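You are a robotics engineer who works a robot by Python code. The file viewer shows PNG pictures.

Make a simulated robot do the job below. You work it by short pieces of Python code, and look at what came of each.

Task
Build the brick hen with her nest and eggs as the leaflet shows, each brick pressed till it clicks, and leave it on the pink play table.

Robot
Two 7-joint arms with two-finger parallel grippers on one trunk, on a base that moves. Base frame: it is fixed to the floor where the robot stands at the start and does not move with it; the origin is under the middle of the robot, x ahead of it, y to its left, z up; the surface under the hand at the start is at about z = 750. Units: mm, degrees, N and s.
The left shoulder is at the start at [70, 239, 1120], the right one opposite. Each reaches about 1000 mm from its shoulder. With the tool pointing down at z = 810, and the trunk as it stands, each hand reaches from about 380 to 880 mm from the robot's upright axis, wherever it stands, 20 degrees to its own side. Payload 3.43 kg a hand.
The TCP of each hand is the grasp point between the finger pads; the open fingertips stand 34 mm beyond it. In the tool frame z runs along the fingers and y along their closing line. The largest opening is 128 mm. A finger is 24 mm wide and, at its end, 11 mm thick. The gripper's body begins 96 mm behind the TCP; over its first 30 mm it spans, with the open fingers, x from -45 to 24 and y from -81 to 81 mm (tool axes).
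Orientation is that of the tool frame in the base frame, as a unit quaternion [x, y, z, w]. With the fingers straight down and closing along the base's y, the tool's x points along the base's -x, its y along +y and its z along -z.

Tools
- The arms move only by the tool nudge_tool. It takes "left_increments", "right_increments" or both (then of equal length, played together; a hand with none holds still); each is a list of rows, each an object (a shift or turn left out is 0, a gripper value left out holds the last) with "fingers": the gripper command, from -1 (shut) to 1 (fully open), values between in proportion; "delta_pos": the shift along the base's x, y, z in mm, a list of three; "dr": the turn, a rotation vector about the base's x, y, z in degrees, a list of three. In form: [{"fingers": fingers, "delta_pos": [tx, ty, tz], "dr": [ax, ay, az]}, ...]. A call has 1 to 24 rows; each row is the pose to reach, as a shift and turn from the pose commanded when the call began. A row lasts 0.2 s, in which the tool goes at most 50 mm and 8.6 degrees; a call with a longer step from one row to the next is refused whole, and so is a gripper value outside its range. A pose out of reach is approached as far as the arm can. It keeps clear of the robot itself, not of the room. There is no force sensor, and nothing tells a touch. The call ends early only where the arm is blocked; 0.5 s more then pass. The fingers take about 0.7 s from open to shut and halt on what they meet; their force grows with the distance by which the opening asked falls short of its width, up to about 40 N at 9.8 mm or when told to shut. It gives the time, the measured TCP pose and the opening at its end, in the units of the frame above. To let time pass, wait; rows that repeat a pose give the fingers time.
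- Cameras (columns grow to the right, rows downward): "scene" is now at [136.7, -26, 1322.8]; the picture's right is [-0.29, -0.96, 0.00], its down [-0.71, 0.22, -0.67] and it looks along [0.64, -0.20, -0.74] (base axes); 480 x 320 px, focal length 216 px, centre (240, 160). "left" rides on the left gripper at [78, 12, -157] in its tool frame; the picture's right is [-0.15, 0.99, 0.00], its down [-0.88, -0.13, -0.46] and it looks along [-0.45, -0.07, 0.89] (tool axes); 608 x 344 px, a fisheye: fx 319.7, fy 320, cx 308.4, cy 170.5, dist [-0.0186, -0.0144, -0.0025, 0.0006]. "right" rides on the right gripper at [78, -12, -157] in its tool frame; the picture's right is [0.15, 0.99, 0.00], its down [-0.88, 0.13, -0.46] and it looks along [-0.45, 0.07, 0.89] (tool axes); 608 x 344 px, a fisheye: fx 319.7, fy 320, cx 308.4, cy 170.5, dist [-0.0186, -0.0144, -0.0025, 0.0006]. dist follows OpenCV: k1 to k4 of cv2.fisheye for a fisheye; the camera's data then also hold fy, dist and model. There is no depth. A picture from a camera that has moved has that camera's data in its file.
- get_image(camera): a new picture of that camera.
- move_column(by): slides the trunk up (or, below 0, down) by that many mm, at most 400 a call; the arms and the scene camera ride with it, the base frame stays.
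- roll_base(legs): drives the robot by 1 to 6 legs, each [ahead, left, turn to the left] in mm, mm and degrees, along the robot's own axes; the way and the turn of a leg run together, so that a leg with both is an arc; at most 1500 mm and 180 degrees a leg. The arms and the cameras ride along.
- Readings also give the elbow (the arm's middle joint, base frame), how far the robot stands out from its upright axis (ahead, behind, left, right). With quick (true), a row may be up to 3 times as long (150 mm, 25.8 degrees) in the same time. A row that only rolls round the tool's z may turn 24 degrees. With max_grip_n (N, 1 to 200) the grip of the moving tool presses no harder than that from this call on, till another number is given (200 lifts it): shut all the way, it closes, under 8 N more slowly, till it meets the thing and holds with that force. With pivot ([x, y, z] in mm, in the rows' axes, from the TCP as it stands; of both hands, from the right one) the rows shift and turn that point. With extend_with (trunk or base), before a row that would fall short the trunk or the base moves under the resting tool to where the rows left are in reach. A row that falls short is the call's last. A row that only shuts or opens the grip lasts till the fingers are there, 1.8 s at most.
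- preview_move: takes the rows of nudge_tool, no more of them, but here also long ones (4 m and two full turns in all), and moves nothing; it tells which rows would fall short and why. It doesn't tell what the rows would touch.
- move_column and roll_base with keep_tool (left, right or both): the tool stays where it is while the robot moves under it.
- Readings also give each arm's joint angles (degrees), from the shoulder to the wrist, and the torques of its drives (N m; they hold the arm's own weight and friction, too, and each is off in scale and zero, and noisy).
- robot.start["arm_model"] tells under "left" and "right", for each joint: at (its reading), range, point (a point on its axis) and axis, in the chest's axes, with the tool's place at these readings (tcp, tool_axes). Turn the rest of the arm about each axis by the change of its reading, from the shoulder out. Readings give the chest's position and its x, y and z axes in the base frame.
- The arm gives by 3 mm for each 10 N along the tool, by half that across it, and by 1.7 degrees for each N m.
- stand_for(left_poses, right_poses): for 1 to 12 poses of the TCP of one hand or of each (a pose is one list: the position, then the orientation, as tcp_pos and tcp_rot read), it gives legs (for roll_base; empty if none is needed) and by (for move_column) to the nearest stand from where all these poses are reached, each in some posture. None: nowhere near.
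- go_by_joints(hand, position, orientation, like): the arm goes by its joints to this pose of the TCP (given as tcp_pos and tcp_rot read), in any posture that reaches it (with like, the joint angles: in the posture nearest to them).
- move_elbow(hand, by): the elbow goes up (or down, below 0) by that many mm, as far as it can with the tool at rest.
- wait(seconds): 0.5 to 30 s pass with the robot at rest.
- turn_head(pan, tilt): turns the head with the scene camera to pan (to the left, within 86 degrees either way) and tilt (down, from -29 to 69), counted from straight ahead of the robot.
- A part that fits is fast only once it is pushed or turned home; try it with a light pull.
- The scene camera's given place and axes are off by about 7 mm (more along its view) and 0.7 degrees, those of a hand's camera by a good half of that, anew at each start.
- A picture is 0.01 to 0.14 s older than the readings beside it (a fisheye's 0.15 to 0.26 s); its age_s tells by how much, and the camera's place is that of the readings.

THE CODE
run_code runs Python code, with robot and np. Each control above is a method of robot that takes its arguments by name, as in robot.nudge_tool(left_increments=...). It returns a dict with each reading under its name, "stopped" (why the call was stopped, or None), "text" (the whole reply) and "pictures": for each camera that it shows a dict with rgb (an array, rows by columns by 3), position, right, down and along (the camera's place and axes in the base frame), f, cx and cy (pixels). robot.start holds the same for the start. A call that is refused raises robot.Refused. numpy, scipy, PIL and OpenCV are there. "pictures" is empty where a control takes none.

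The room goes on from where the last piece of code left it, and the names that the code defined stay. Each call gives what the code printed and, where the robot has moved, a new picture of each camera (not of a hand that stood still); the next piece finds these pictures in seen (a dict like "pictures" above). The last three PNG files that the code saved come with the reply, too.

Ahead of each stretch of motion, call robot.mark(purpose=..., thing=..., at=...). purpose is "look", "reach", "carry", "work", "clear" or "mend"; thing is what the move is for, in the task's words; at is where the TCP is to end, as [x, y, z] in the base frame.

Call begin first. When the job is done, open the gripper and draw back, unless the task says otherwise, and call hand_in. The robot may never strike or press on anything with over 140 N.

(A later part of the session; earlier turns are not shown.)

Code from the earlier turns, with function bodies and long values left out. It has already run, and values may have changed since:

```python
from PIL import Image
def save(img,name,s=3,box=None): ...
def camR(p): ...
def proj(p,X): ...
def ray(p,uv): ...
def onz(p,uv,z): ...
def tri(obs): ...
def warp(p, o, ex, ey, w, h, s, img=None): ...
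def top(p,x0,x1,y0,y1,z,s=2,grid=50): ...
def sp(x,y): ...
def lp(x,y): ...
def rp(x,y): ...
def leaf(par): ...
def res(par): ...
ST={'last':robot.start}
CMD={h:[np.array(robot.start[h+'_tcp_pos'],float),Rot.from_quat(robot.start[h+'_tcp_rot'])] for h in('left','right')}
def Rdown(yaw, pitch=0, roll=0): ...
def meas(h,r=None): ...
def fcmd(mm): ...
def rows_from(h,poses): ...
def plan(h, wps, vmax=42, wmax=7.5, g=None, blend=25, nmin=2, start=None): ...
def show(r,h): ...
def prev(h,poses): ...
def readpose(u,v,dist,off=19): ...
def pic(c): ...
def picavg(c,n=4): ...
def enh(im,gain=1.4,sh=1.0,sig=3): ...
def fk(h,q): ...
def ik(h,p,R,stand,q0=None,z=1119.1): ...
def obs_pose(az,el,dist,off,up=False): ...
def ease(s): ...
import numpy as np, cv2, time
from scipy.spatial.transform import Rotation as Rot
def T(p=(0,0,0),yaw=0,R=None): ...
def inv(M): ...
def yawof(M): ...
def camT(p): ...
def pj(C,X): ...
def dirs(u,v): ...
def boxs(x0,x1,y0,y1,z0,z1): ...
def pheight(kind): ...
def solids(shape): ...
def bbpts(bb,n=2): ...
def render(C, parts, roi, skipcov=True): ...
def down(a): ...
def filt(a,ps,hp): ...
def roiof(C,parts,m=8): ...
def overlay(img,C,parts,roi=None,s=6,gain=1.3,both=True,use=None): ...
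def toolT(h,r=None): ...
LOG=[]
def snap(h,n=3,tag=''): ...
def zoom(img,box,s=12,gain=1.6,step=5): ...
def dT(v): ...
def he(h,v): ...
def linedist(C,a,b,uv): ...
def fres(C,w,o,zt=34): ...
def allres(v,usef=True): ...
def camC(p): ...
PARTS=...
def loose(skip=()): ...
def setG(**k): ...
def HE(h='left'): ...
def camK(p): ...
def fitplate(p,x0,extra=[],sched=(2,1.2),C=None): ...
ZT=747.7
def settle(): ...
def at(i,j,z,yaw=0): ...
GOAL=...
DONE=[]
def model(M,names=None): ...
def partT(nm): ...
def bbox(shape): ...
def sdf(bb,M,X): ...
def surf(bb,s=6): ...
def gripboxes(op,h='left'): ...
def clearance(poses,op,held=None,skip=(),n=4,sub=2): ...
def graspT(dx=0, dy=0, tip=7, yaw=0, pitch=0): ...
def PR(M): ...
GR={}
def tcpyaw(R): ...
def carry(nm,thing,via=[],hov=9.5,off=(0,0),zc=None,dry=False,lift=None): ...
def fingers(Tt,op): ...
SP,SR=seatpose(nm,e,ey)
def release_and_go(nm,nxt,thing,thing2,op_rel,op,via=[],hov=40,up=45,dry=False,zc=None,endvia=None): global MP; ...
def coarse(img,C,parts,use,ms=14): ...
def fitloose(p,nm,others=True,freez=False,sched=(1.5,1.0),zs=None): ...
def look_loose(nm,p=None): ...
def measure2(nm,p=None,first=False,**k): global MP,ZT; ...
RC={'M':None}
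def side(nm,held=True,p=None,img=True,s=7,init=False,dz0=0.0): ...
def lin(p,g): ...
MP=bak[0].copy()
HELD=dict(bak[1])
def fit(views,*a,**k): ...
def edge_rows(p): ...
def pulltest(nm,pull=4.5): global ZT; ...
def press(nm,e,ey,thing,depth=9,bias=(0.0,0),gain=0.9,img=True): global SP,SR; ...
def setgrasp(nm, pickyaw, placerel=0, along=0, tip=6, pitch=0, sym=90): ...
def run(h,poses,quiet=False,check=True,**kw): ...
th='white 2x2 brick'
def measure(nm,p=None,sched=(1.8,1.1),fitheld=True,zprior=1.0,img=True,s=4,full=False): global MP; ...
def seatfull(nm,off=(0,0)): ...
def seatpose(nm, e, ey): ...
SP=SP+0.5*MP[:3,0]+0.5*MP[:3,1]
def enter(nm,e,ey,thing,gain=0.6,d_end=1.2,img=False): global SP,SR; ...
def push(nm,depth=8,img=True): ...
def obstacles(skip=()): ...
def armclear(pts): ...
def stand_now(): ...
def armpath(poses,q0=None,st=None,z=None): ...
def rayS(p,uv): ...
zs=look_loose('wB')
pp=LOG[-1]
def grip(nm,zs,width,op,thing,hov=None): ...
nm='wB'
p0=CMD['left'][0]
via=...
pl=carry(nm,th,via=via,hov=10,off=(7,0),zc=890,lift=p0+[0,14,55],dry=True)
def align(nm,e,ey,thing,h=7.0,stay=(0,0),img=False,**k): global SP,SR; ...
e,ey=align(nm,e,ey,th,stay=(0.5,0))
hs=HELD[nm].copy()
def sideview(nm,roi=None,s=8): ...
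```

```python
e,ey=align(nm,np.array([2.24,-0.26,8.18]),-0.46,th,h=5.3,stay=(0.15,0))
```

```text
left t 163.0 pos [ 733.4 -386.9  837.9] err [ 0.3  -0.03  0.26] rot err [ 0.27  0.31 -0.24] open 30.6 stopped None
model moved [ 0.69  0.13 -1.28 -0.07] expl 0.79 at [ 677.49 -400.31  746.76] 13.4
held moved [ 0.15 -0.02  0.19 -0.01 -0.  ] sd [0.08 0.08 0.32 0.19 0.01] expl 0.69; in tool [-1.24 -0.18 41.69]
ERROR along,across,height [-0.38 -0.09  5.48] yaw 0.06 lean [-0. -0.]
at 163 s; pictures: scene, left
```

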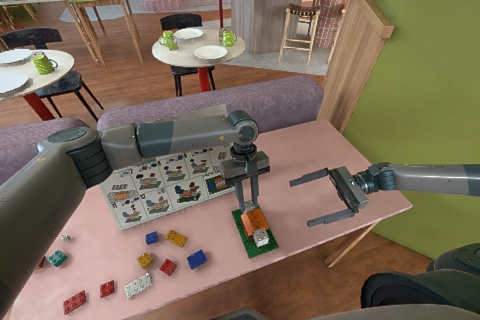

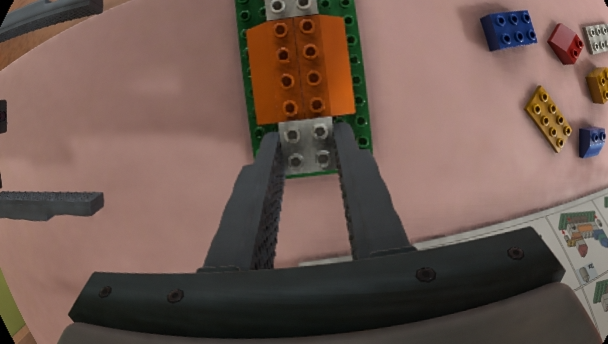

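```python
def enter(nm,e,ey,thing,gain=0.6,d_end=1.2,img=False):
    global SP,SR
    ee=e.copy();l=np.abs(ee[:2]);ee[:2]=np.sign(ee[:2])*np.maximum(l*gain,l-0.25)
    SP,SR=seatpose(nm,ee,ey)
    robot.mark(purpose='work',thing=thing,at=[float(v) for v in SP])
    h=e[2]
    ds=(list(np.linspace(h,5.8,(2 if h<8 else 3)+(l.max()>1.5))[1:]) if h>6.2 else [])+[min(4.8,h),3.0,d_end]
    run('left',[(SP+[0,0,d],SR,None) for d in ds],quiet=True);settle();show(ST['last'],'left')
    return measure2(nm,zprior=.1,sched=(1.5,),img=img)
def push(nm,depth=8,img=True):
    run('left',[(SP+[0,0,d],SR,None) for d in np.linspace(1,-depth,int(np.ceil((depth+1)/3))+1)[1:]],quiet=True);settle();show(ST['last'],'left')
    return measure2(nm,zprior=.1,sched=(1.5,),img=img)
def seat(nm,e,ey,thing,depth=8,pull=4,**k):
    ea,eya=enter(nm,e,ey,thing,**k)
    if ea[2]>3.7 or np.abs(ea[:2]).max()>0.75: print('NOT ENTERED');return False,(ea,eya)
    e1,ey1=push(nm,depth)
    print('drop %.2f'%(ea[2]-e1[2]))
    if ea[2]-e1[2]<1.7 and e1[2]>0.9: print('NO CLICK');return False,(e1,ey1)
    e2,rise=pulltest(nm,pull)
    ok=abs(e2[2]-e1[2])<0.6;print('HOLDS' if ok else 'CAME LOOSE');return ok,(e2,ey1)
ok,_=seat(nm,e,ey,th)
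```

```text
left t 164.3 pos [ 734.1 -387.5  837.3] err [ 0.79 -0.73  3.94] rot err [ 0.18  0.07 -0.17] open 30.6 stopped None
model moved [-0.16  0.12  0.24 -0.14] expl 0.79 at [ 677.31 -400.23  744.6 ] 13.26
held moved [-0.06  0.02  0.02  0.09 -0.  ] sd [0.07 0.08 0.1  0.19 0.01] expl 0.65; in tool [-1.18 -0.16 41.69]
ERROR along,across,height [-0.05 -0.02  3.38] yaw 0.23 lean [-0. -0.]
left t 165.6 pos [ 735.2 -386.3  834.6] err [ 1.89  0.47 10.44] rot err [ 0.01  0.51 -0.16] open 30.6 stopped None
model moved [-0.03 -0.06  0.85  0.15] expl 0.79 at [ 677.3  -400.3   738.71] 13.41
held moved [-0.05 -0.04  0.    0.08 -0.  ] sd [0.07 0.08 0.1  0.18 0.01] expl 0.63; in tool [-1.13 -0.2  41.7 ]
ERROR along,across,height [-0.07 -0.12  0.08] yaw 0.16 lean [-0. -0.]
drop 3.31
PULL: plate edge rose by px [2.43 2.24]
model moved [-0.   -0.05  2.21  0.01] expl 0.79 at [ 677.31 -400.35  750.77] 13.42

ERROR along,across,height [-0.07 -0.08  0.02] yaw 0.15 lean [-0. -0.]
HOLDS
at 167 s; pictures: scene, o.png
```

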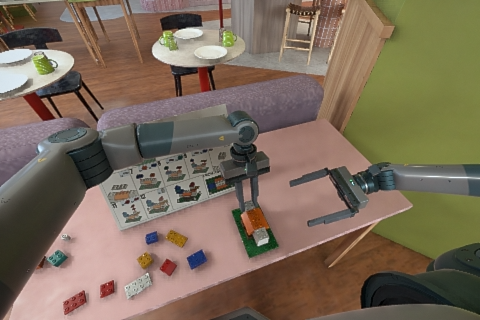

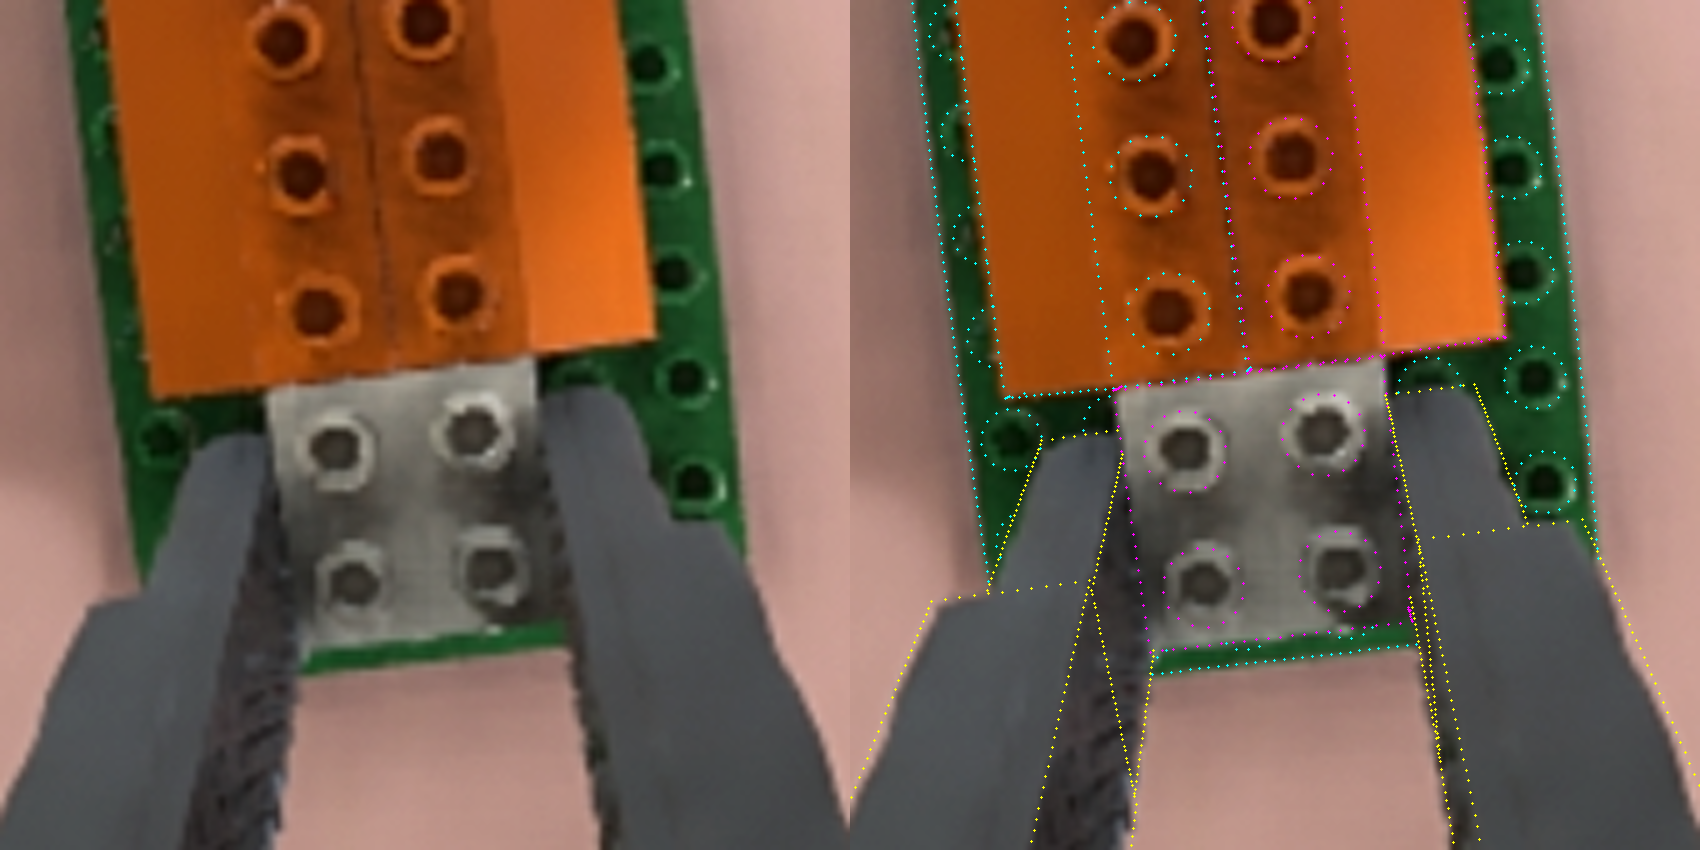

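```python
def release(nm,thing,op_rel):
    robot.mark(purpose='clear',thing=thing,at=[float(v) for v in SP])
    run('left',[(SP+[0,0,1],SR,None),(SP+[0,0,-0.3],SR,None),(SP+[0,0,-0.3],SR,fcmd(op_rel))],quiet=True)
    if nm not in DONE: DONE.append(nm)
    MP[2,3]=ZT
def goto(nxt,thing,op,via=[],hov=40,endvia=None,dry=False,lift=None,op0=None):
    p0,R0_=CMD['left'];p,R=PR(partT(nxt)@GR[nxt])
    top_=max([GOAL[n][2,3]+24 for n in DONE])+ZT+34+22
    wps=([([p0[0],p0[1],max(p0[2]+45,top_)],None)] if lift is None else lift)+via+[(endvia if endvia is not None else [p[0],p[1],p[2]+hov+25],R),(p+[0,0,hov],R)]
    op0=op0 or ST['last']['left_opening']
    pl=plan('left',wps,g=lambda k,n:fcmd(op0 if k<3 else op),blend=30)
    print(len(pl),'rows; clear',clearance(pl[2:],max(op,op0)),'at grip',clearance([(p,R,0)],op,skip=(nxt,)))
    if dry: prev('left',pl);return pl
    robot.mark(purpose='reach',thing=thing,at=[float(v) for v in p])
    r=run('left',pl);settle();show(ST['last'],'left');return r
release('wB',th,44)
setgrasp('wplate',116,tip=3,sym=180)
robot.mark(purpose='reach',thing='white 2x4 plate',at=[564,-67,785])
r=robot.move_column(by=40,keep_tool='right');ST['last']=r
CMD['left'][0]=CMD['left'][0]+[0,0,40]
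show(r,'left');show(r,'right');print(r['chest position'])
pl=goto('wplate','white 2x4 plate',44,via=[((640,-200,870),Rdown(75))],lift=[(CMD['left'][0]+[-5,10,20],None)],endvia=[580,-75,845],dry=True)
```

```text
wplate pick yaw 116.0 place yaw 13.4 part yaw in model 0
left t 169.3 pos [ 735.2 -388.6  872.3] err [ 1.89 -1.83  0.44] rot err [ 0.27  0.31 -0.19] open 43.9 stopped None
right t 169.3 pos [ 707.  -570.1  841.1] err [-0.6 -1.5 -0.7] rot err [0.11 0.02 0.11] open 127.7 stopped None
[264.0, -308.8, 1242.8]
17 rows; clear [('spare', (22.0, 14)), ('wplate', (32.7, 14)), ('MwB', (35.2, 0)), ('MslopeB', (36.8, 1))] at grip [('spare', (10.7, 0)), ('red22', (41.8, 0)), ('rslope', (55.1, 0)), ('bslope', (73.6, 0))]
every row is in reach
at 169 s; pictures: scene, left
```

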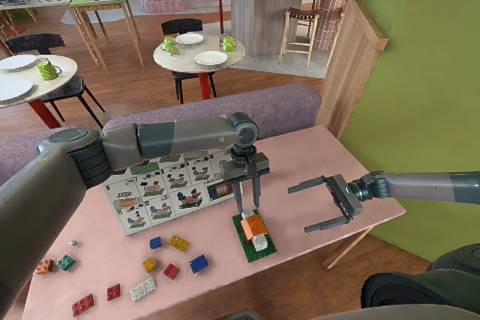

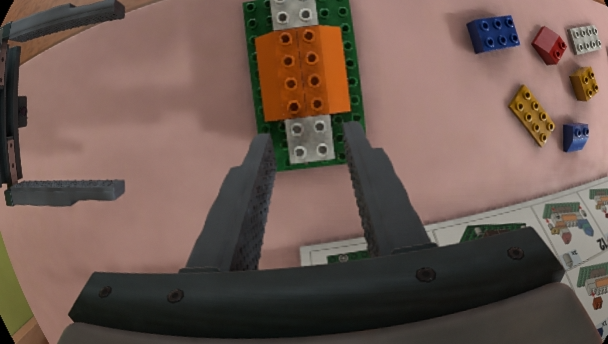

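```python
goto('wplate','white 2x4 plate',44,via=[((640,-200,870),Rdown(75))],lift=[(CMD['left'][0]+[-5,10,20],None)],endvia=[580,-75,845])
print(ST['last']['left_joint angles'])
zs=look_loose('wplate')
pp=LOG[-1]
for n in('red22','spare','rslope','red23'):
    if 20<pj(camK(pp),partT(n)[:3,3])[0,1]<230:
        x,V=fitloose(pp,n)
```

```text
17 rows; clear [('spare', (22.0, 14)), ('wplate', (32.7, 14)), ('MwB', (35.2, 0)), ('MslopeB', (36.8, 1))] at grip [('spare', (10.7, 0)), ('red22', (41.8, 0)), ('rslope', (55.1, 0)), ('bslope', (73.6, 0))]
left t 173.3 pos [565.9 -67.9 827.2] err [ 2.05 -1.03  2.5 ] rot err [-0.07  0.32  0.14] open 43.9 stopped None
left t 173.8 pos [565.6 -67.8 827.2] err [ 1.75 -0.93  2.5 ] rot err [-0.07  0.32  0.14] open 43.9 stopped None
[65.5, 45.4, -100.7, 141.0, -122.6, 86.4, 24.7]
wplate coarse [-4.18 -1.38] 0.78 fit [559.91 -67.95 746.33 115.62] shift [-3.94 -1.08 -1.37 -0.38] [0.05 0.1  0.29 0.11] 0.78
table here in command frame 746.6 (reading says 746.6 ) pose [559.95 -68.04 115.62]
red22 coarse [-3.48 -0.11] 0.77 fit [561.39  11.65 746.6   17.1 ] shift [-3.66  0.   -1.1   0.49] [0.12 0.1  0.01 0.45] 0.74
spare coarse [-2.9  -0.08] 0.71 fit [620.57 -78.08 746.6   36.89] shift [-3.08 -0.37 -1.1   0.21] [0.06 0.06 0.01 0.24] 0.68
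at 174 s; pictures: scene, left, o.png
```

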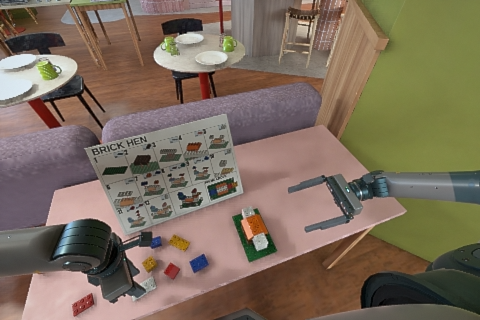

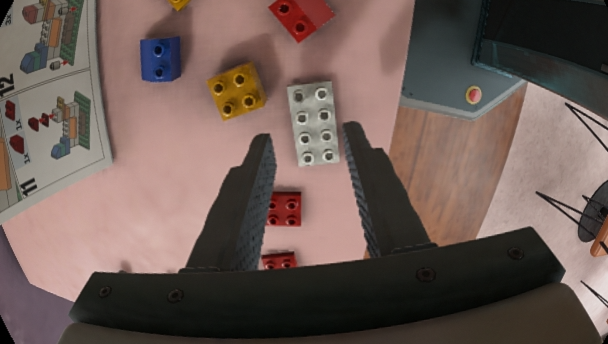

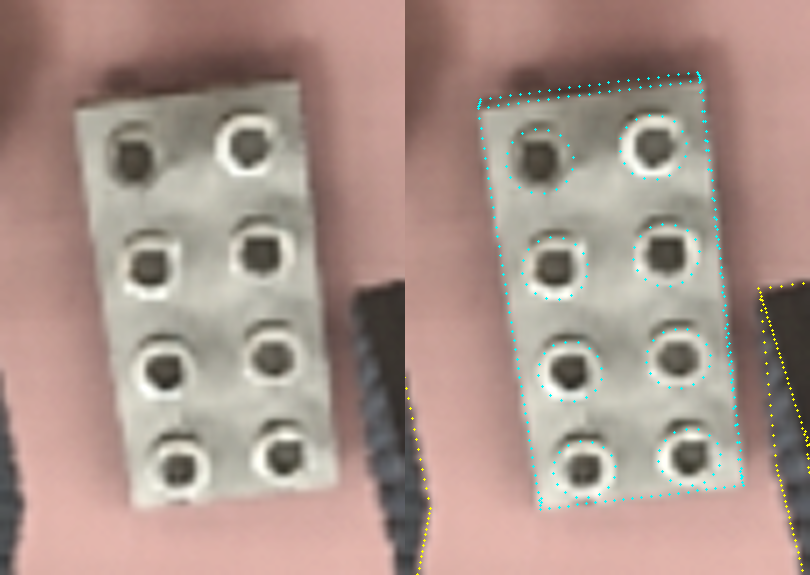

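```python
def grip_thin(nm,zs,width,op,thing,tip=2.6):
    M=partT(nm);M[2,3]=zs;p,R=PR(M@GR[nm]);p[2]=zs+34+tip;h=CMD['left'][0][2]-p[2]
    robot.mark(purpose='reach',thing=thing,at=[float(v) for v in p])
    run('left',[(p+[0,0,d],R,fcmd(op)) for d in(h-8,h-20,8,3,0.5,0)],quiet=True);settle();show(ST['last'],'left')
    q=snap('left',2,nm+' low');x,V=fitloose(q,nm,freez=True)
    now=p[2]-34-x[2];rel=inv(q['cmd'])@T(x[:3],x[3]);want=inv(GR[nm]);print('fingertips above the table %.2f; part in tool'%now,rel[:3,3],'wanted',want[:3,3])
    d=R.apply([0,rel[1,3]-want[1,3],0]);d=d if np.linalg.norm(d)>1.5 else d*0
    if abs(now-tip)>0.8: d=d+[0,0,tip-now]
    rows=([(p+d,R,fcmd(op))]*2 if np.linalg.norm(d)>0 else [])+[(p+d,R,fcmd(width-12))]
    rel[2,3]+=d[2];rel[1,3]=-0.15;HELD[nm]=T(rel[:3,3])@T(R=Rot.from_matrix(want[:3,:3]))
    return run('left',rows)
nm='wplate';th='white 2x4 plate'
grip_thin(nm,zs,32,44,th)
p0=CMD['left'][0]
pl=carry(nm,th,via=[((635,-200,875),Rdown(72))],hov=10,zc=885,lift=p0+[4,0,45],dry=True);prev('left',pl)
```

```text
left t 175.9 pos [561.4 -67.8 786. ] err [1.45 0.24 2.78] rot err [ 0.09  0.35 -0.05] open 43.9 stopped None
wplate coarse [-0.  0.] 0.76 fit [559.72 -68.1  746.11 115.58] shift [-0.23 -0.06 -1.59 -0.04] [0.04 0.09 0.21 0.09] 0.76
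fingertips above the table 3.11; part in tool [-0.04  0.23 37.11] wanted [-0.  0. 37.]
left t 177.0 pos [561.3 -67.9 786.3] err [1.35 0.14 3.08] rot err [-0.1   0.06 -0.05] open 30.8 stopped None
19 rows; clear [('MslopeB', (15.5, 15)), ('MwA', (15.5, 15)), ('MwB', (15.5, 15)), ('MslopeA', (15.5, 15))]
every row is in reach
at 177 s; pictures: scene, left
```

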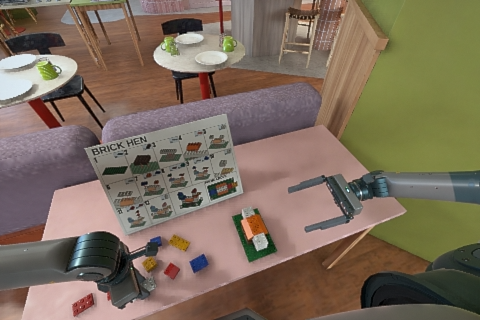

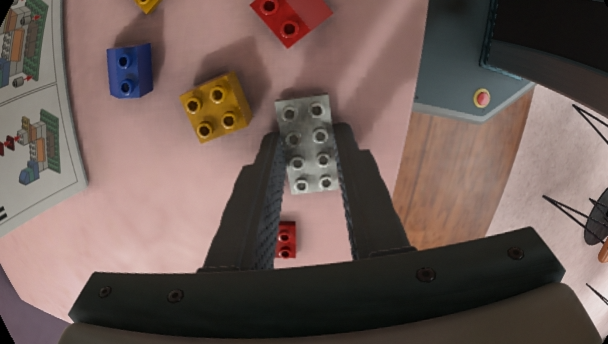

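```python
carry(nm,th,via=[((635,-200,875),Rdown(72))],hov=10,zc=885,lift=p0+[4,0,45])
e,ey=measure2(nm,first=True,full=True)
```

```text
19 rows; clear [('MslopeB', (15.5, 15)), ('MwA', (15.5, 15)), ('MwB', (15.5, 15)), ('MslopeA', (15.5, 15))]
left t 181.8 pos [ 680.7 -399.9  859.3] err [3.39 0.45 0.6 ] rot err [0.31 0.27 0.24] open 30.8 stopped None
coarse model [-0.96  0.75] 0.84 held [0.67 0.07] 0.65
model moved [-0.24 -0.59  0.47 -0.39] expl 0.81 at [ 676.25 -400.24  746.27] 13.03
held moved [-0.18  0.05 -0.38  0.02 -1.1 ] sd [0.12 0.06 0.34 0.12 0.41] expl 0.64; in tool [-0.65 -0.19 37.49]
ERROR along,across,height [ 1.65 -0.53 10.95] yaw 0.41 lean [-1.1  -0.01]
at 182 s; pictures: scene, left, o.png
```

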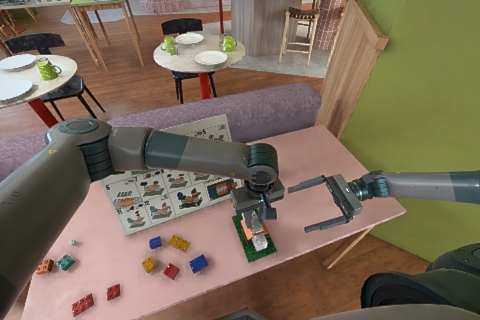

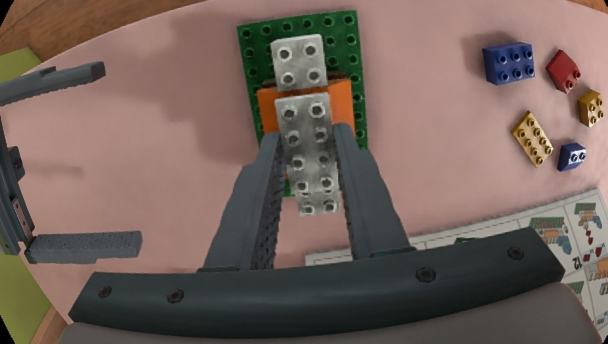

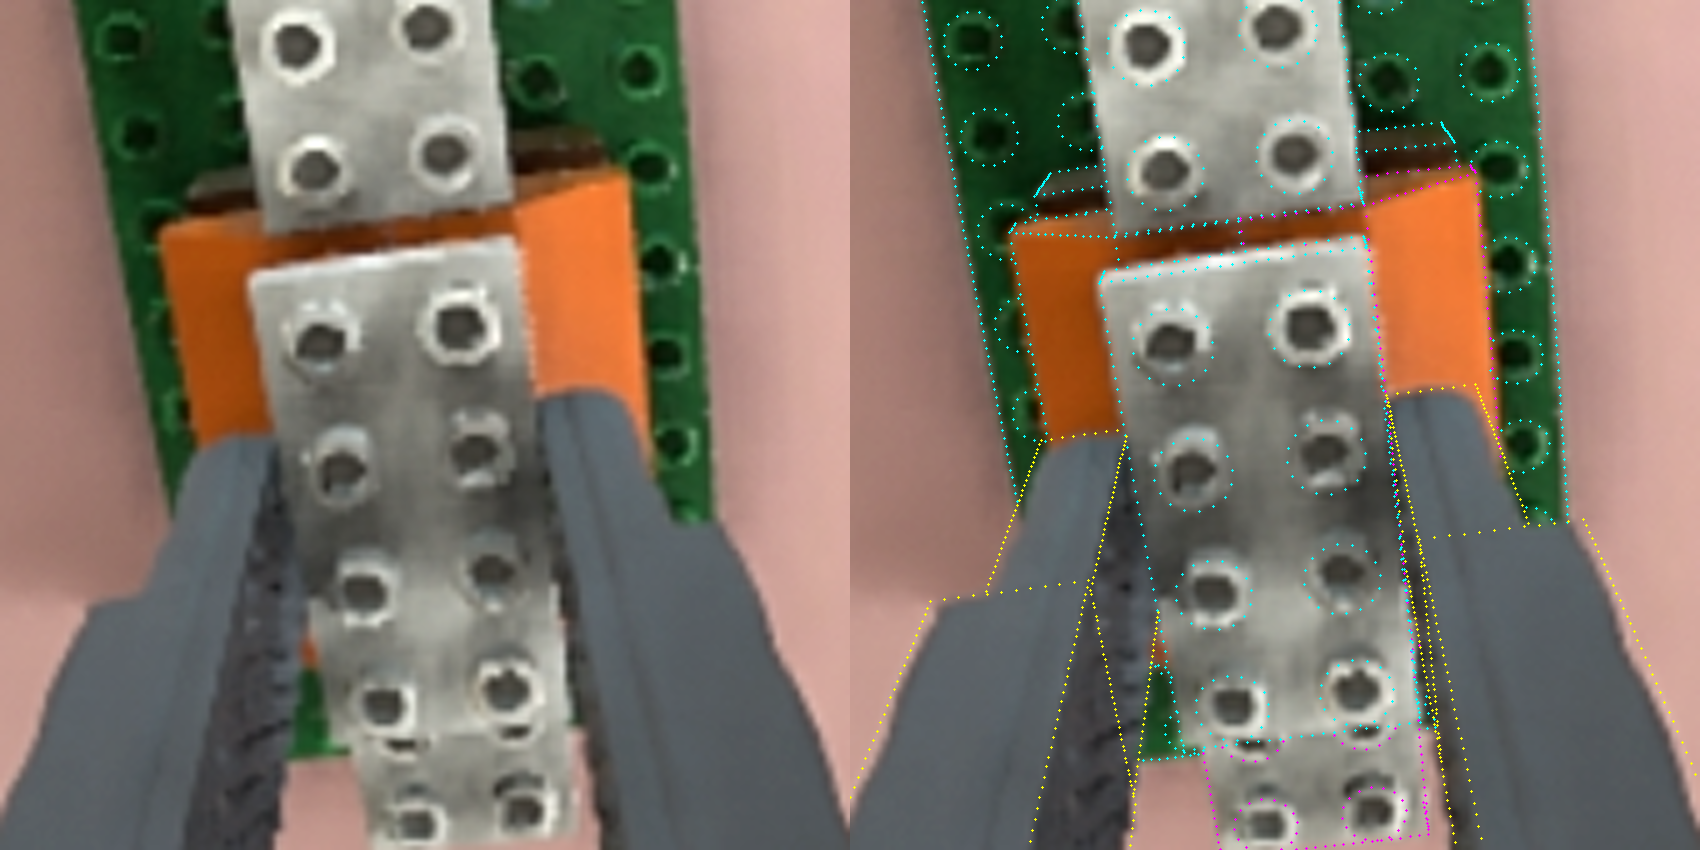

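```python
HELD[nm][:3,:3]=inv(GR[nm])[:3,:3]
e,ey=measure2(nm,p=LOG[-1],img=False)
def align(nm,e,ey,thing,h=5.6,stay=(0,0),img=False,**k):
    global SP,SR
    SP,SR=seatpose(nm,e-np.array([stay[0],stay[1],0]),ey)
    robot.mark(purpose='carry',thing=thing,at=[float(v) for v in SP])
    p0=CMD['left'][0];p1=SP+[0,0,h];dz=max(p0[2]-p1[2],0);l=np.linalg.norm((p1-p0)[:2])
    pm=p1+[0,0,dz*0.8]
    rows=([(p0+(pm-p0)*0.6,SR,None)] if l>2.5 else [])+[(pm,SR,None)]+([(p1+[0,0,dz*0.35],SR,None)] if dz>2 else [])+[(p1,SR,None)]
    run('left',rows,quiet=True);settle();show(ST['last'],'left')
    return measure2(nm,zprior=.2,sched=(1.3,),img=img,**k)
def place(nm,e,ey,thing,depth=8,pull=4,tol=0.6,**k):
    for it in range(3):
        if it and np.abs(e[:2]).max()<tol and abs(ey)<1: break
        if it==0 and np.abs(e[:2]).max()<0.45 and abs(ey)<0.7: break
        e,ey=align(nm,e,ey,thing,h=5.8 if it==0 else min(max(e[2]-0.5,5.3),5.8),**k)
    else:
        if np.abs(e[:2]).max()>=tol: print('NOT ALIGNED');return False,(e,ey)
    return seat(nm,e,ey,thing,depth,pull)
ok,_=place(nm,e,ey,th,depth=12)
```

```text
model moved [-0.    0.    0.44  0.  ] expl 0.82 at [ 676.25 -400.24  746.24] 13.04
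held moved [-0.34  0.05  0.56 -0.01 -0.  ] sd [0.11 0.06 0.3  0.12 0.01] expl 0.63; in tool [-0.31 -0.14 36.93]
ERROR along,across,height [ 1.32 -0.49 11.53] yaw 0.38 lean [-0. -0.]
left t 183.8 pos [ 678.7 -400.2  854. ] err [ 2.79 -0.03  1.03] rot err [0.33 0.15 0.17] open 30.8 stopped None
model moved [ 0.12  0.28 -0.11  0.15] expl 0.81 at [ 676.3  -399.93  747.16] 13.19
held moved [-0.26  0.04  0.11 -0.   -0.  ] sd [0.09 0.05 0.17 0.11 0.01] expl 0.63; in tool [-0.06 -0.1  36.82]
ERROR along,across,height [-0.38 -0.24  4.99] yaw -0.15 lean [-0.  0.]
left t 185.1 pos [ 679.1 -400.5  853.5] err [ 3.   -0.52  4.33] rot err [ 0.1   0.13 -0.1 ] open 30.8 stopped None
model moved [ 0.03 -0.16  0.93  0.25] expl 0.81 at [ 676.37 -400.08  744.9 ] 13.44
held moved [-0.07 -0.03  0.03  0.05 -0.  ] sd [0.07 0.05 0.1  0.12 0.01] expl 0.61; in tool [ 0.01 -0.13 36.79]
ERROR along,across,height [-0.25  0.03  3.48] yaw -0.20 lean [-0.  0.]
left t 186.8 pos [ 678.7 -399.9  849.3] err [ 2.6   0.08 13.33] rot err [ 0.2   0.25 -0.1 ] open 30.8 stopped None
model moved [0.03 0.01 0.03 0.03] expl 0.80 at [ 676.4  -400.06  735.01] 13.47
held moved [-0.    0.04  0.06  0.06 -0.  ] sd [0.07 0.06 0.1  0.13 0.01] expl 0.59; in tool [ 0.02 -0.09 36.73]
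ERROR along,across,height [-0.29  0.06  0.24] yaw -0.18 lean [-0.  0.]
drop 3.24
PULL: plate edge rose by px [3.55 3.57]
model moved [-0.01 -0.02  1.82  0.01] expl 0.80 at [ 676.39 -400.09  750.99] 13.48

ERROR along,across,height [-0.27  0.08  0.25] yaw -0.18 lean [-0.  0.]
HOLDS
at 188 s; pictures: scene, left, o.png
```

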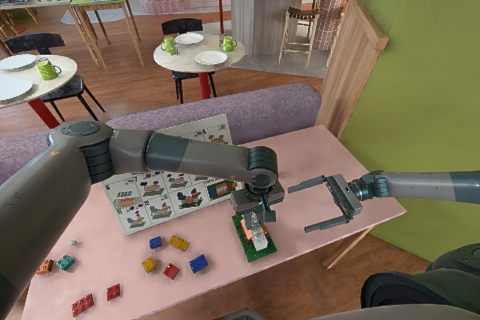

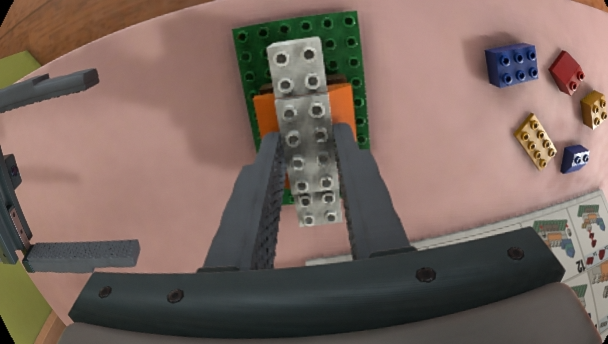

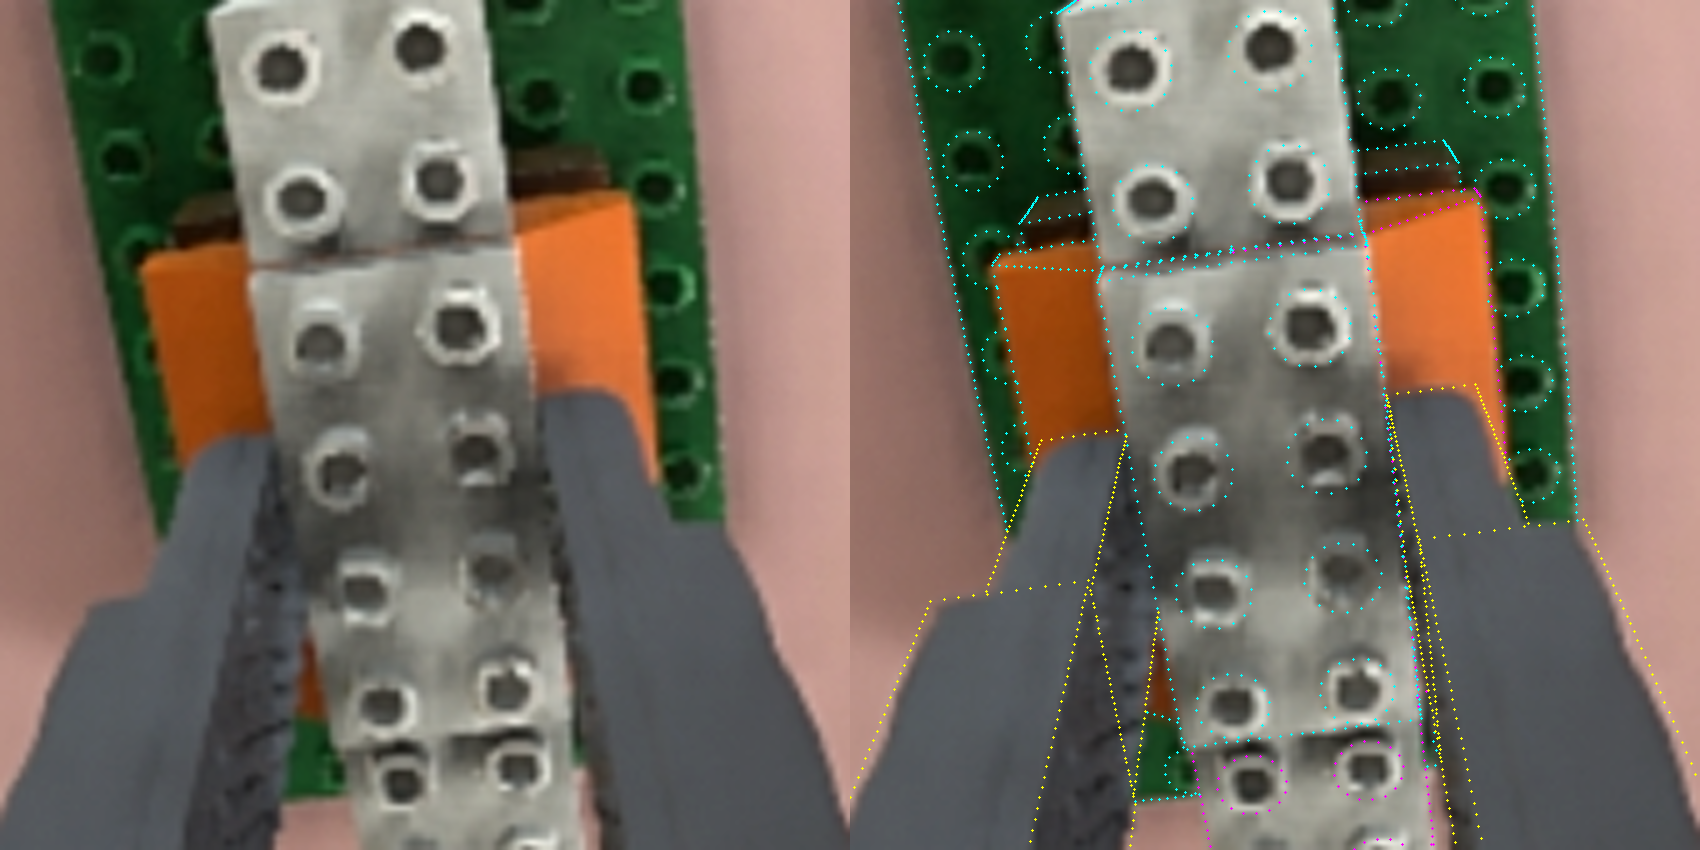

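```python
release('wplate',th,44)
nm='orange';th='orange 2x2 brick'
setgrasp(nm,97,tip=6)
goto(nm,th,48,via=[((640,-60,880),Rdown(60))])
zs=look_loose(nm)
pp=LOG[-1]
for n in('teal','egg1'):
    x,V=fitloose(pp,n);PARTS[n][1:4]=[x[0],x[1],x[3]]
```

```text
orange pick yaw 96.8 place yaw 13.5 part yaw in model -90
18 rows; clear [('orange', (23.7, 15)), ('Mwplate', (34.6, 0)), ('teal', (37.7, 15)), ('MslopeB', (40.3, 0))] at grip [('teal', (30.4, 0)), ('egg1', (45.6, 0)), ('red23', (120.7, 0)), ('leaflet', (145.8, 0))]
left t 194.1 pos [659.7 223.  829.2] err [ 3.92 -1.73  1.5 ] rot err [-0.02  0.32 -0.13] open 47.7 stopped None
left t 194.6 pos [659.8 223.  829.3] err [ 4.02 -1.73  1.6 ] rot err [-0.02  0.32 -0.13] open 47.7 stopped None
orange coarse [-4.19  1.58] 0.71 fit [651.45 226.16 747.69   8.49] shift [-4.32  1.42 -0.01  1.71] [0.06 0.19 0.51 0.23] 0.71
table here in command frame 747.7 (reading says 747.5 ) pose [651.45 226.14   8.49]
teal coarse [-3.89  1.45] 0.74 fit [656.1  169.99 747.5   52.74] shift [-3.98  1.41 -0.2  -0.32] [0.06 0.07 0.01 0.24] 0.68
egg1 coarse [-3.29  3.82] 0.84 fit [716.41 171.67 747.5   -0.  ] shift [-3.59  3.67 -0.2   0.  ] [0.1  0.08 0.01 0.01] 0.83
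at 195 s; pictures: scene, left, o.png
```

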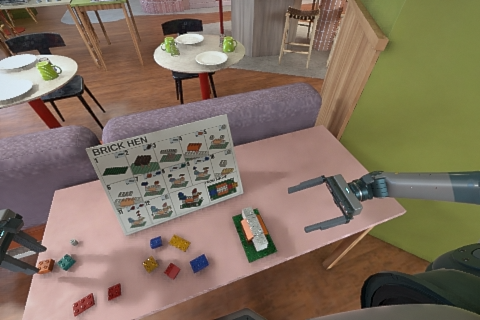

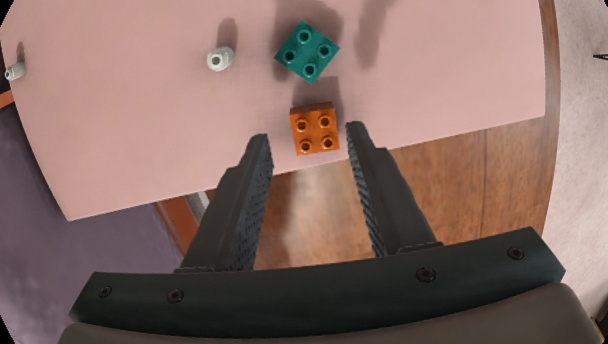

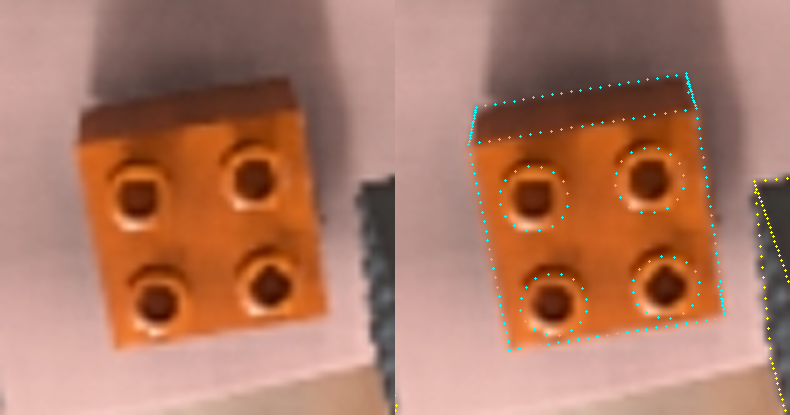

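```python
for n in('blue','red23','yplate','bslope','red22','rslope','spare','egg3'): PARTS[n][1]-=3.3
grip(nm,zs,32,46,th)
carry(nm,th,via=[((640,-60,885),Rdown(60))],hov=12.5,off=(2,0),zc=900)
e,ey=measure2(nm,first=True)
```

```text
left t 196.4 pos [654.5 227.4 788. ] err [3.05 1.26 0.25] rot err [-0.01  0.16  0.02] open 30.8 stopped None
21 rows; clear [('Mwplate', (11.8, 17)), ('MwB', (18.0, 17)), ('MslopeB', (18.1, 17)), ('MslopeA', (18.1, 17))]
left t 201.8 pos [ 727.6 -388.3  864. ] err [ 2.59  0.13 -0.2 ] rot err [0.23 0.03 0.07] open 30.8 stopped None
coarse model [0.83 0.08] 0.84 held [-1.87 -0.78] 0.65
model moved [-0.39  0.22  0.55 -0.28] expl 0.80 at [ 676.78 -399.89  749.05] 13.2
held moved [-0.04  0.17 -0.55  0.16 -0.  ] sd [0.14 0.07 0.32 0.16 0.01] expl 0.75; in tool [ 2.03 -0.15 40.55]
ERROR along,across,height [-0.46 -0.03 10.6 ] yaw 0.44 lean [-0. -0.]
at 202 s; pictures: scene, left, o.png
```

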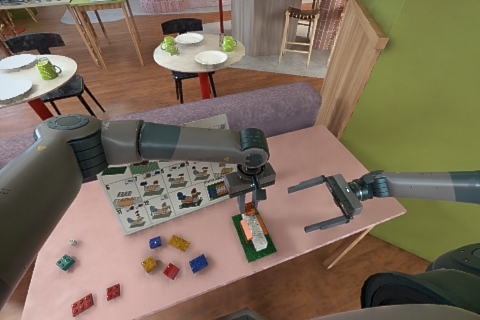

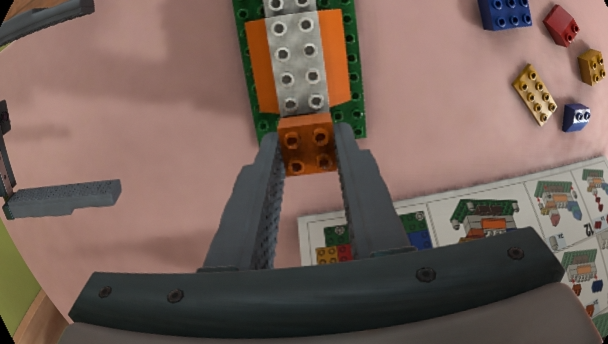

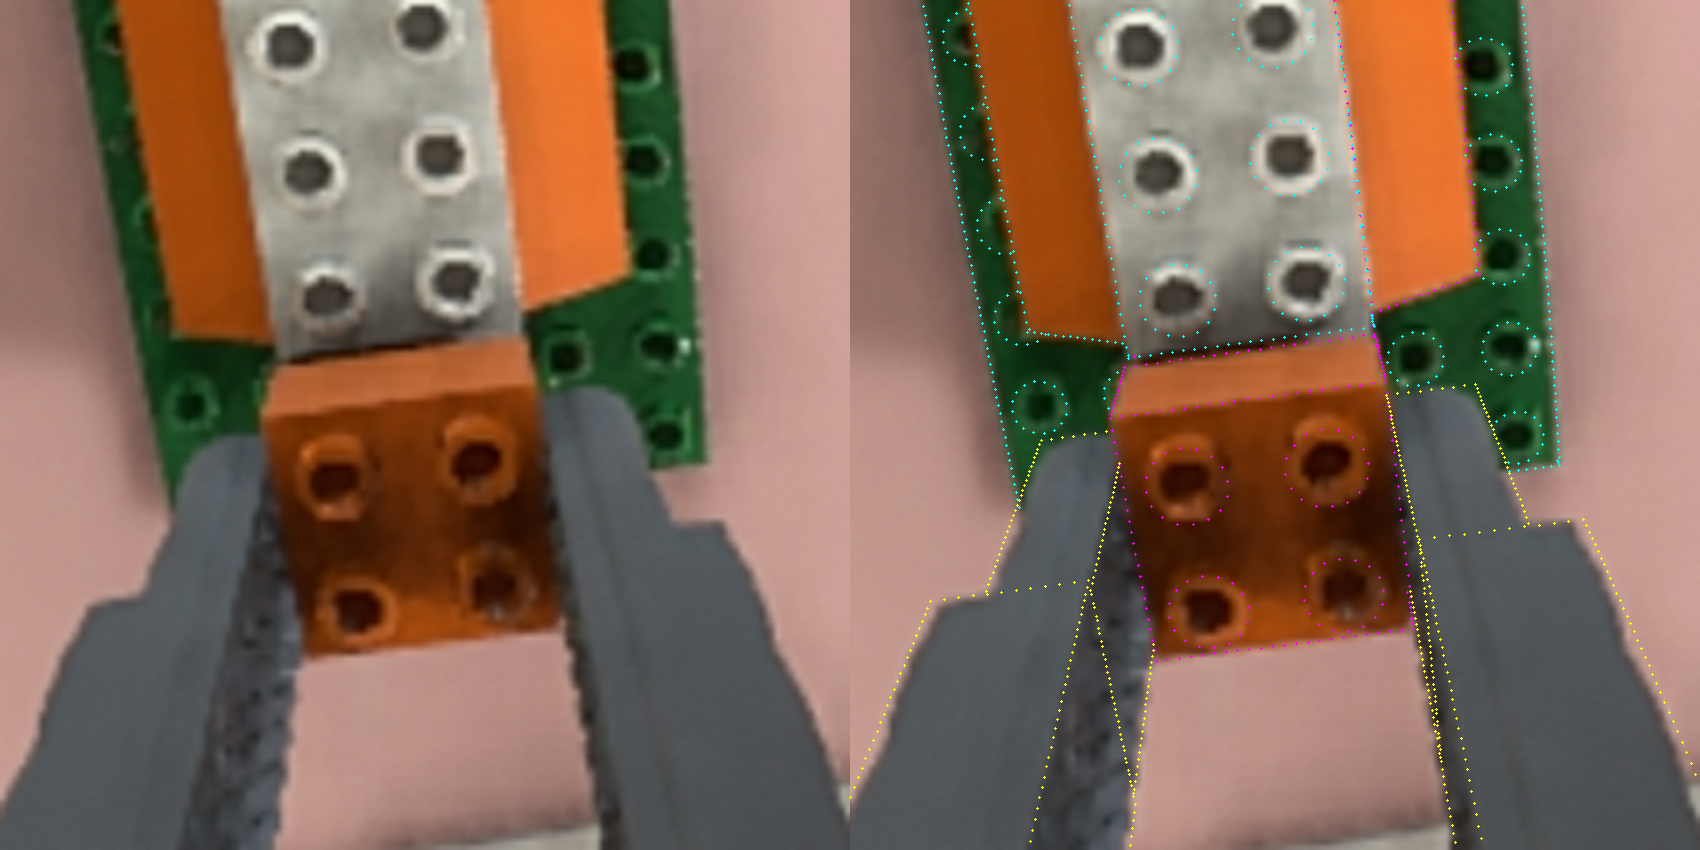

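```python
ok,_=place(nm,e,ey,th,depth=8,stay=(0.35,0))
```

```text
left t 203.8 pos [ 729.3 -388.2  861.1] err [3.5  0.04 1.7 ] rot err [0.23 0.03 0.04] open 30.8 stopped None
model moved [-0.86 -0.08  0.75  0.05] expl 0.81 at [ 675.96 -400.16  747.35] 13.25
held moved [ 0.03 -0.02 -0.06 -0.02 -0.  ] sd [0.09 0.07 0.17 0.17 0.01] expl 0.74; in tool [ 2.   -0.17 40.61]
ERROR along,across,height [1.25 0.02 7.44] yaw -0.07 lean [-0.  0.]
left t 205.1 pos [ 727.3 -388.2  858.4] err [2.37 0.26 0.64] rot err [ 0.23  0.03 -0.03] open 30.8 stopped None
model moved [0.25 0.26 0.19 0.05] expl 0.80 at [ 676.14 -399.85  747.85] 13.31
held moved [ 0.03  0.   -0.04 -0.02 -0.  ] sd [0.09 0.08 0.18 0.17 0.01] expl 0.72; in tool [ 1.97 -0.17 40.65]
ERROR along,across,height [ 0.12 -0.3   5.26] yaw -0.08 lean [-0.  0.]
left t 206.4 pos [ 727.8 -389.3  854.8] err [ 2.98 -1.    1.1 ] rot err [0.34 0.04 0.03] open 30.8 stopped None
model moved [-0.24 -0.04 -0.56 -0.14] expl 0.81 at [ 675.92 -399.94  746.65] 13.16
held moved [-0.06  0.03  0.01  0.09 -0.  ] sd [0.07 0.07 0.1  0.19 0.01] expl 0.72; in tool [ 2.04 -0.14 40.64]
ERROR along,across,height [0.23 0.06 2.41] yaw 0.23 lean [-0. -0.]
left t 207.7 pos [ 728.3 -388.   852.7] err [3.48 0.3  8.2 ] rot err [0.44 0.17 0.03] open 30.8 stopped None
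model moved [-0.02  0.02  0.61 -0.02] expl 0.80 at [ 675.89 -399.93  740.71] 13.14
held moved [-0.01  0.01  0.01 -0.   -0.  ] sd [0.07 0.08 0.1  0.19 0.01] expl 0.71; in tool [ 2.05 -0.13 40.63]
ERROR along,across,height [ 0.23  0.08 -0.84] yaw 0.25 lean [-0. -0.]
drop 3.25
PULL: plate edge rose by px [3.45 3.51]
model moved [ 0.    0.06  2.33 -0.11] expl 0.81 at [ 675.88 -399.86  752.64] 13.03

ERROR along,across,height [ 0.23  0.1  -0.76] yaw 0.36 lean [-0. -0.]
HOLDS
at 209 s; pictures: scene, left, o.png
```

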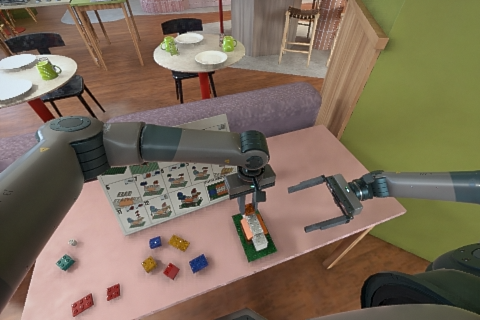

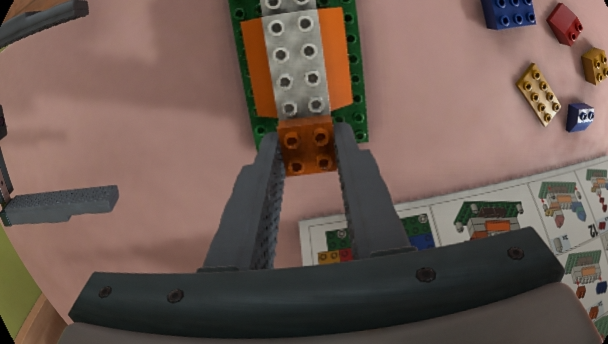

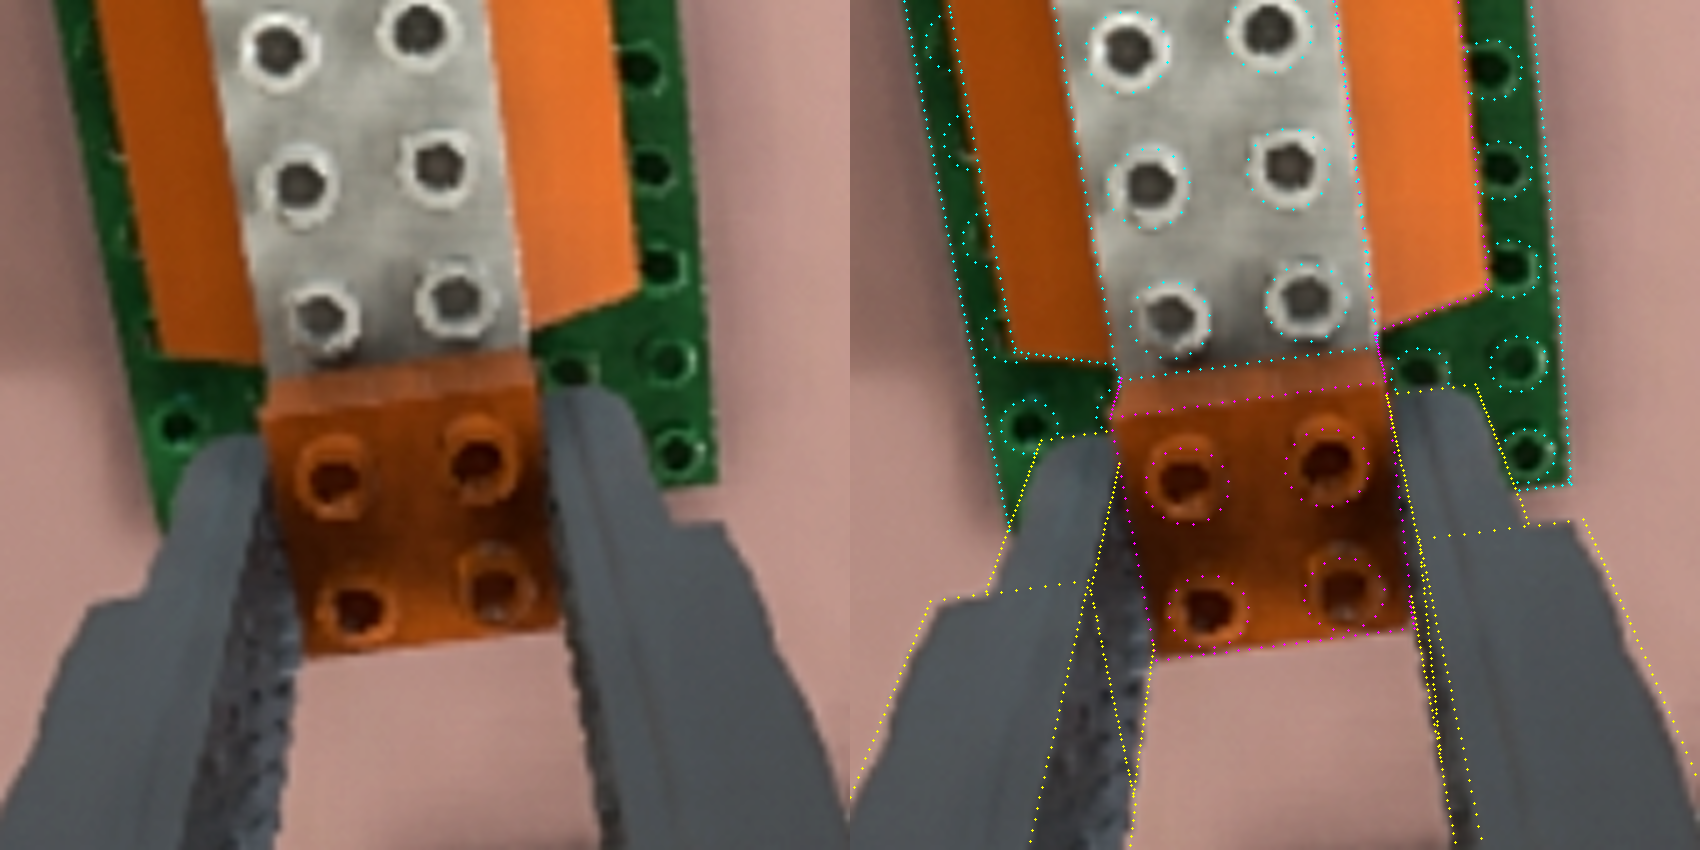

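```python
release(nm,th,44)
nm='blue';th='blue 2x3 brick'
setgrasp(nm,113,tip=6,along=6,sym=180)
goto(nm,th,48,via=[((650,-290,890),Rdown(75))],endvia=[605,-220,855])
zs=look_loose(nm)
pp=LOG[-1]
for n in('rslope','yplate'):
    print(pj(camK(pp),partT(n)[:3,3]))
```

```text
blue pick yaw 112.8 place yaw 13.0 part yaw in model 0
17 rows; clear [('blue', (23.7, 14)), ('Morange', (24.6, 3)), ('Mwplate', (37.3, 3)), ('yplate', (41.4, 14))] at grip [('yplate', (22.0, 0)), ('rslope', (36.4, 0)), ('spare', (92.4, 0)), ('bslope', (97.3, 0))]
left t 214.0 pos [ 604.3 -215.2  828.3] err [1.55 0.76 0.6 ] rot err [-0.16  0.38 -0.22] open 48.0 stopped None
left t 214.5 pos [ 604.4 -214.7  828.4] err [1.65 1.26 0.7 ] rot err [-0.22  0.29 -0.38] open 48.0 stopped None
blue coarse [-0.77 -2.49] 0.75 fit [ 604.46 -223.3   746.64  113.41] shift [-0.61 -1.82 -1.06  0.6 ] [0.06 0.12 0.36 0.16] 0.67
table here in command frame 747.7 (reading says 748.4 ) pose [ 604.55 -223.62  113.41]
[[297.49 201.19]]
[[205.18 166.21]]
at 215 s; pictures: scene, left, o.png
```

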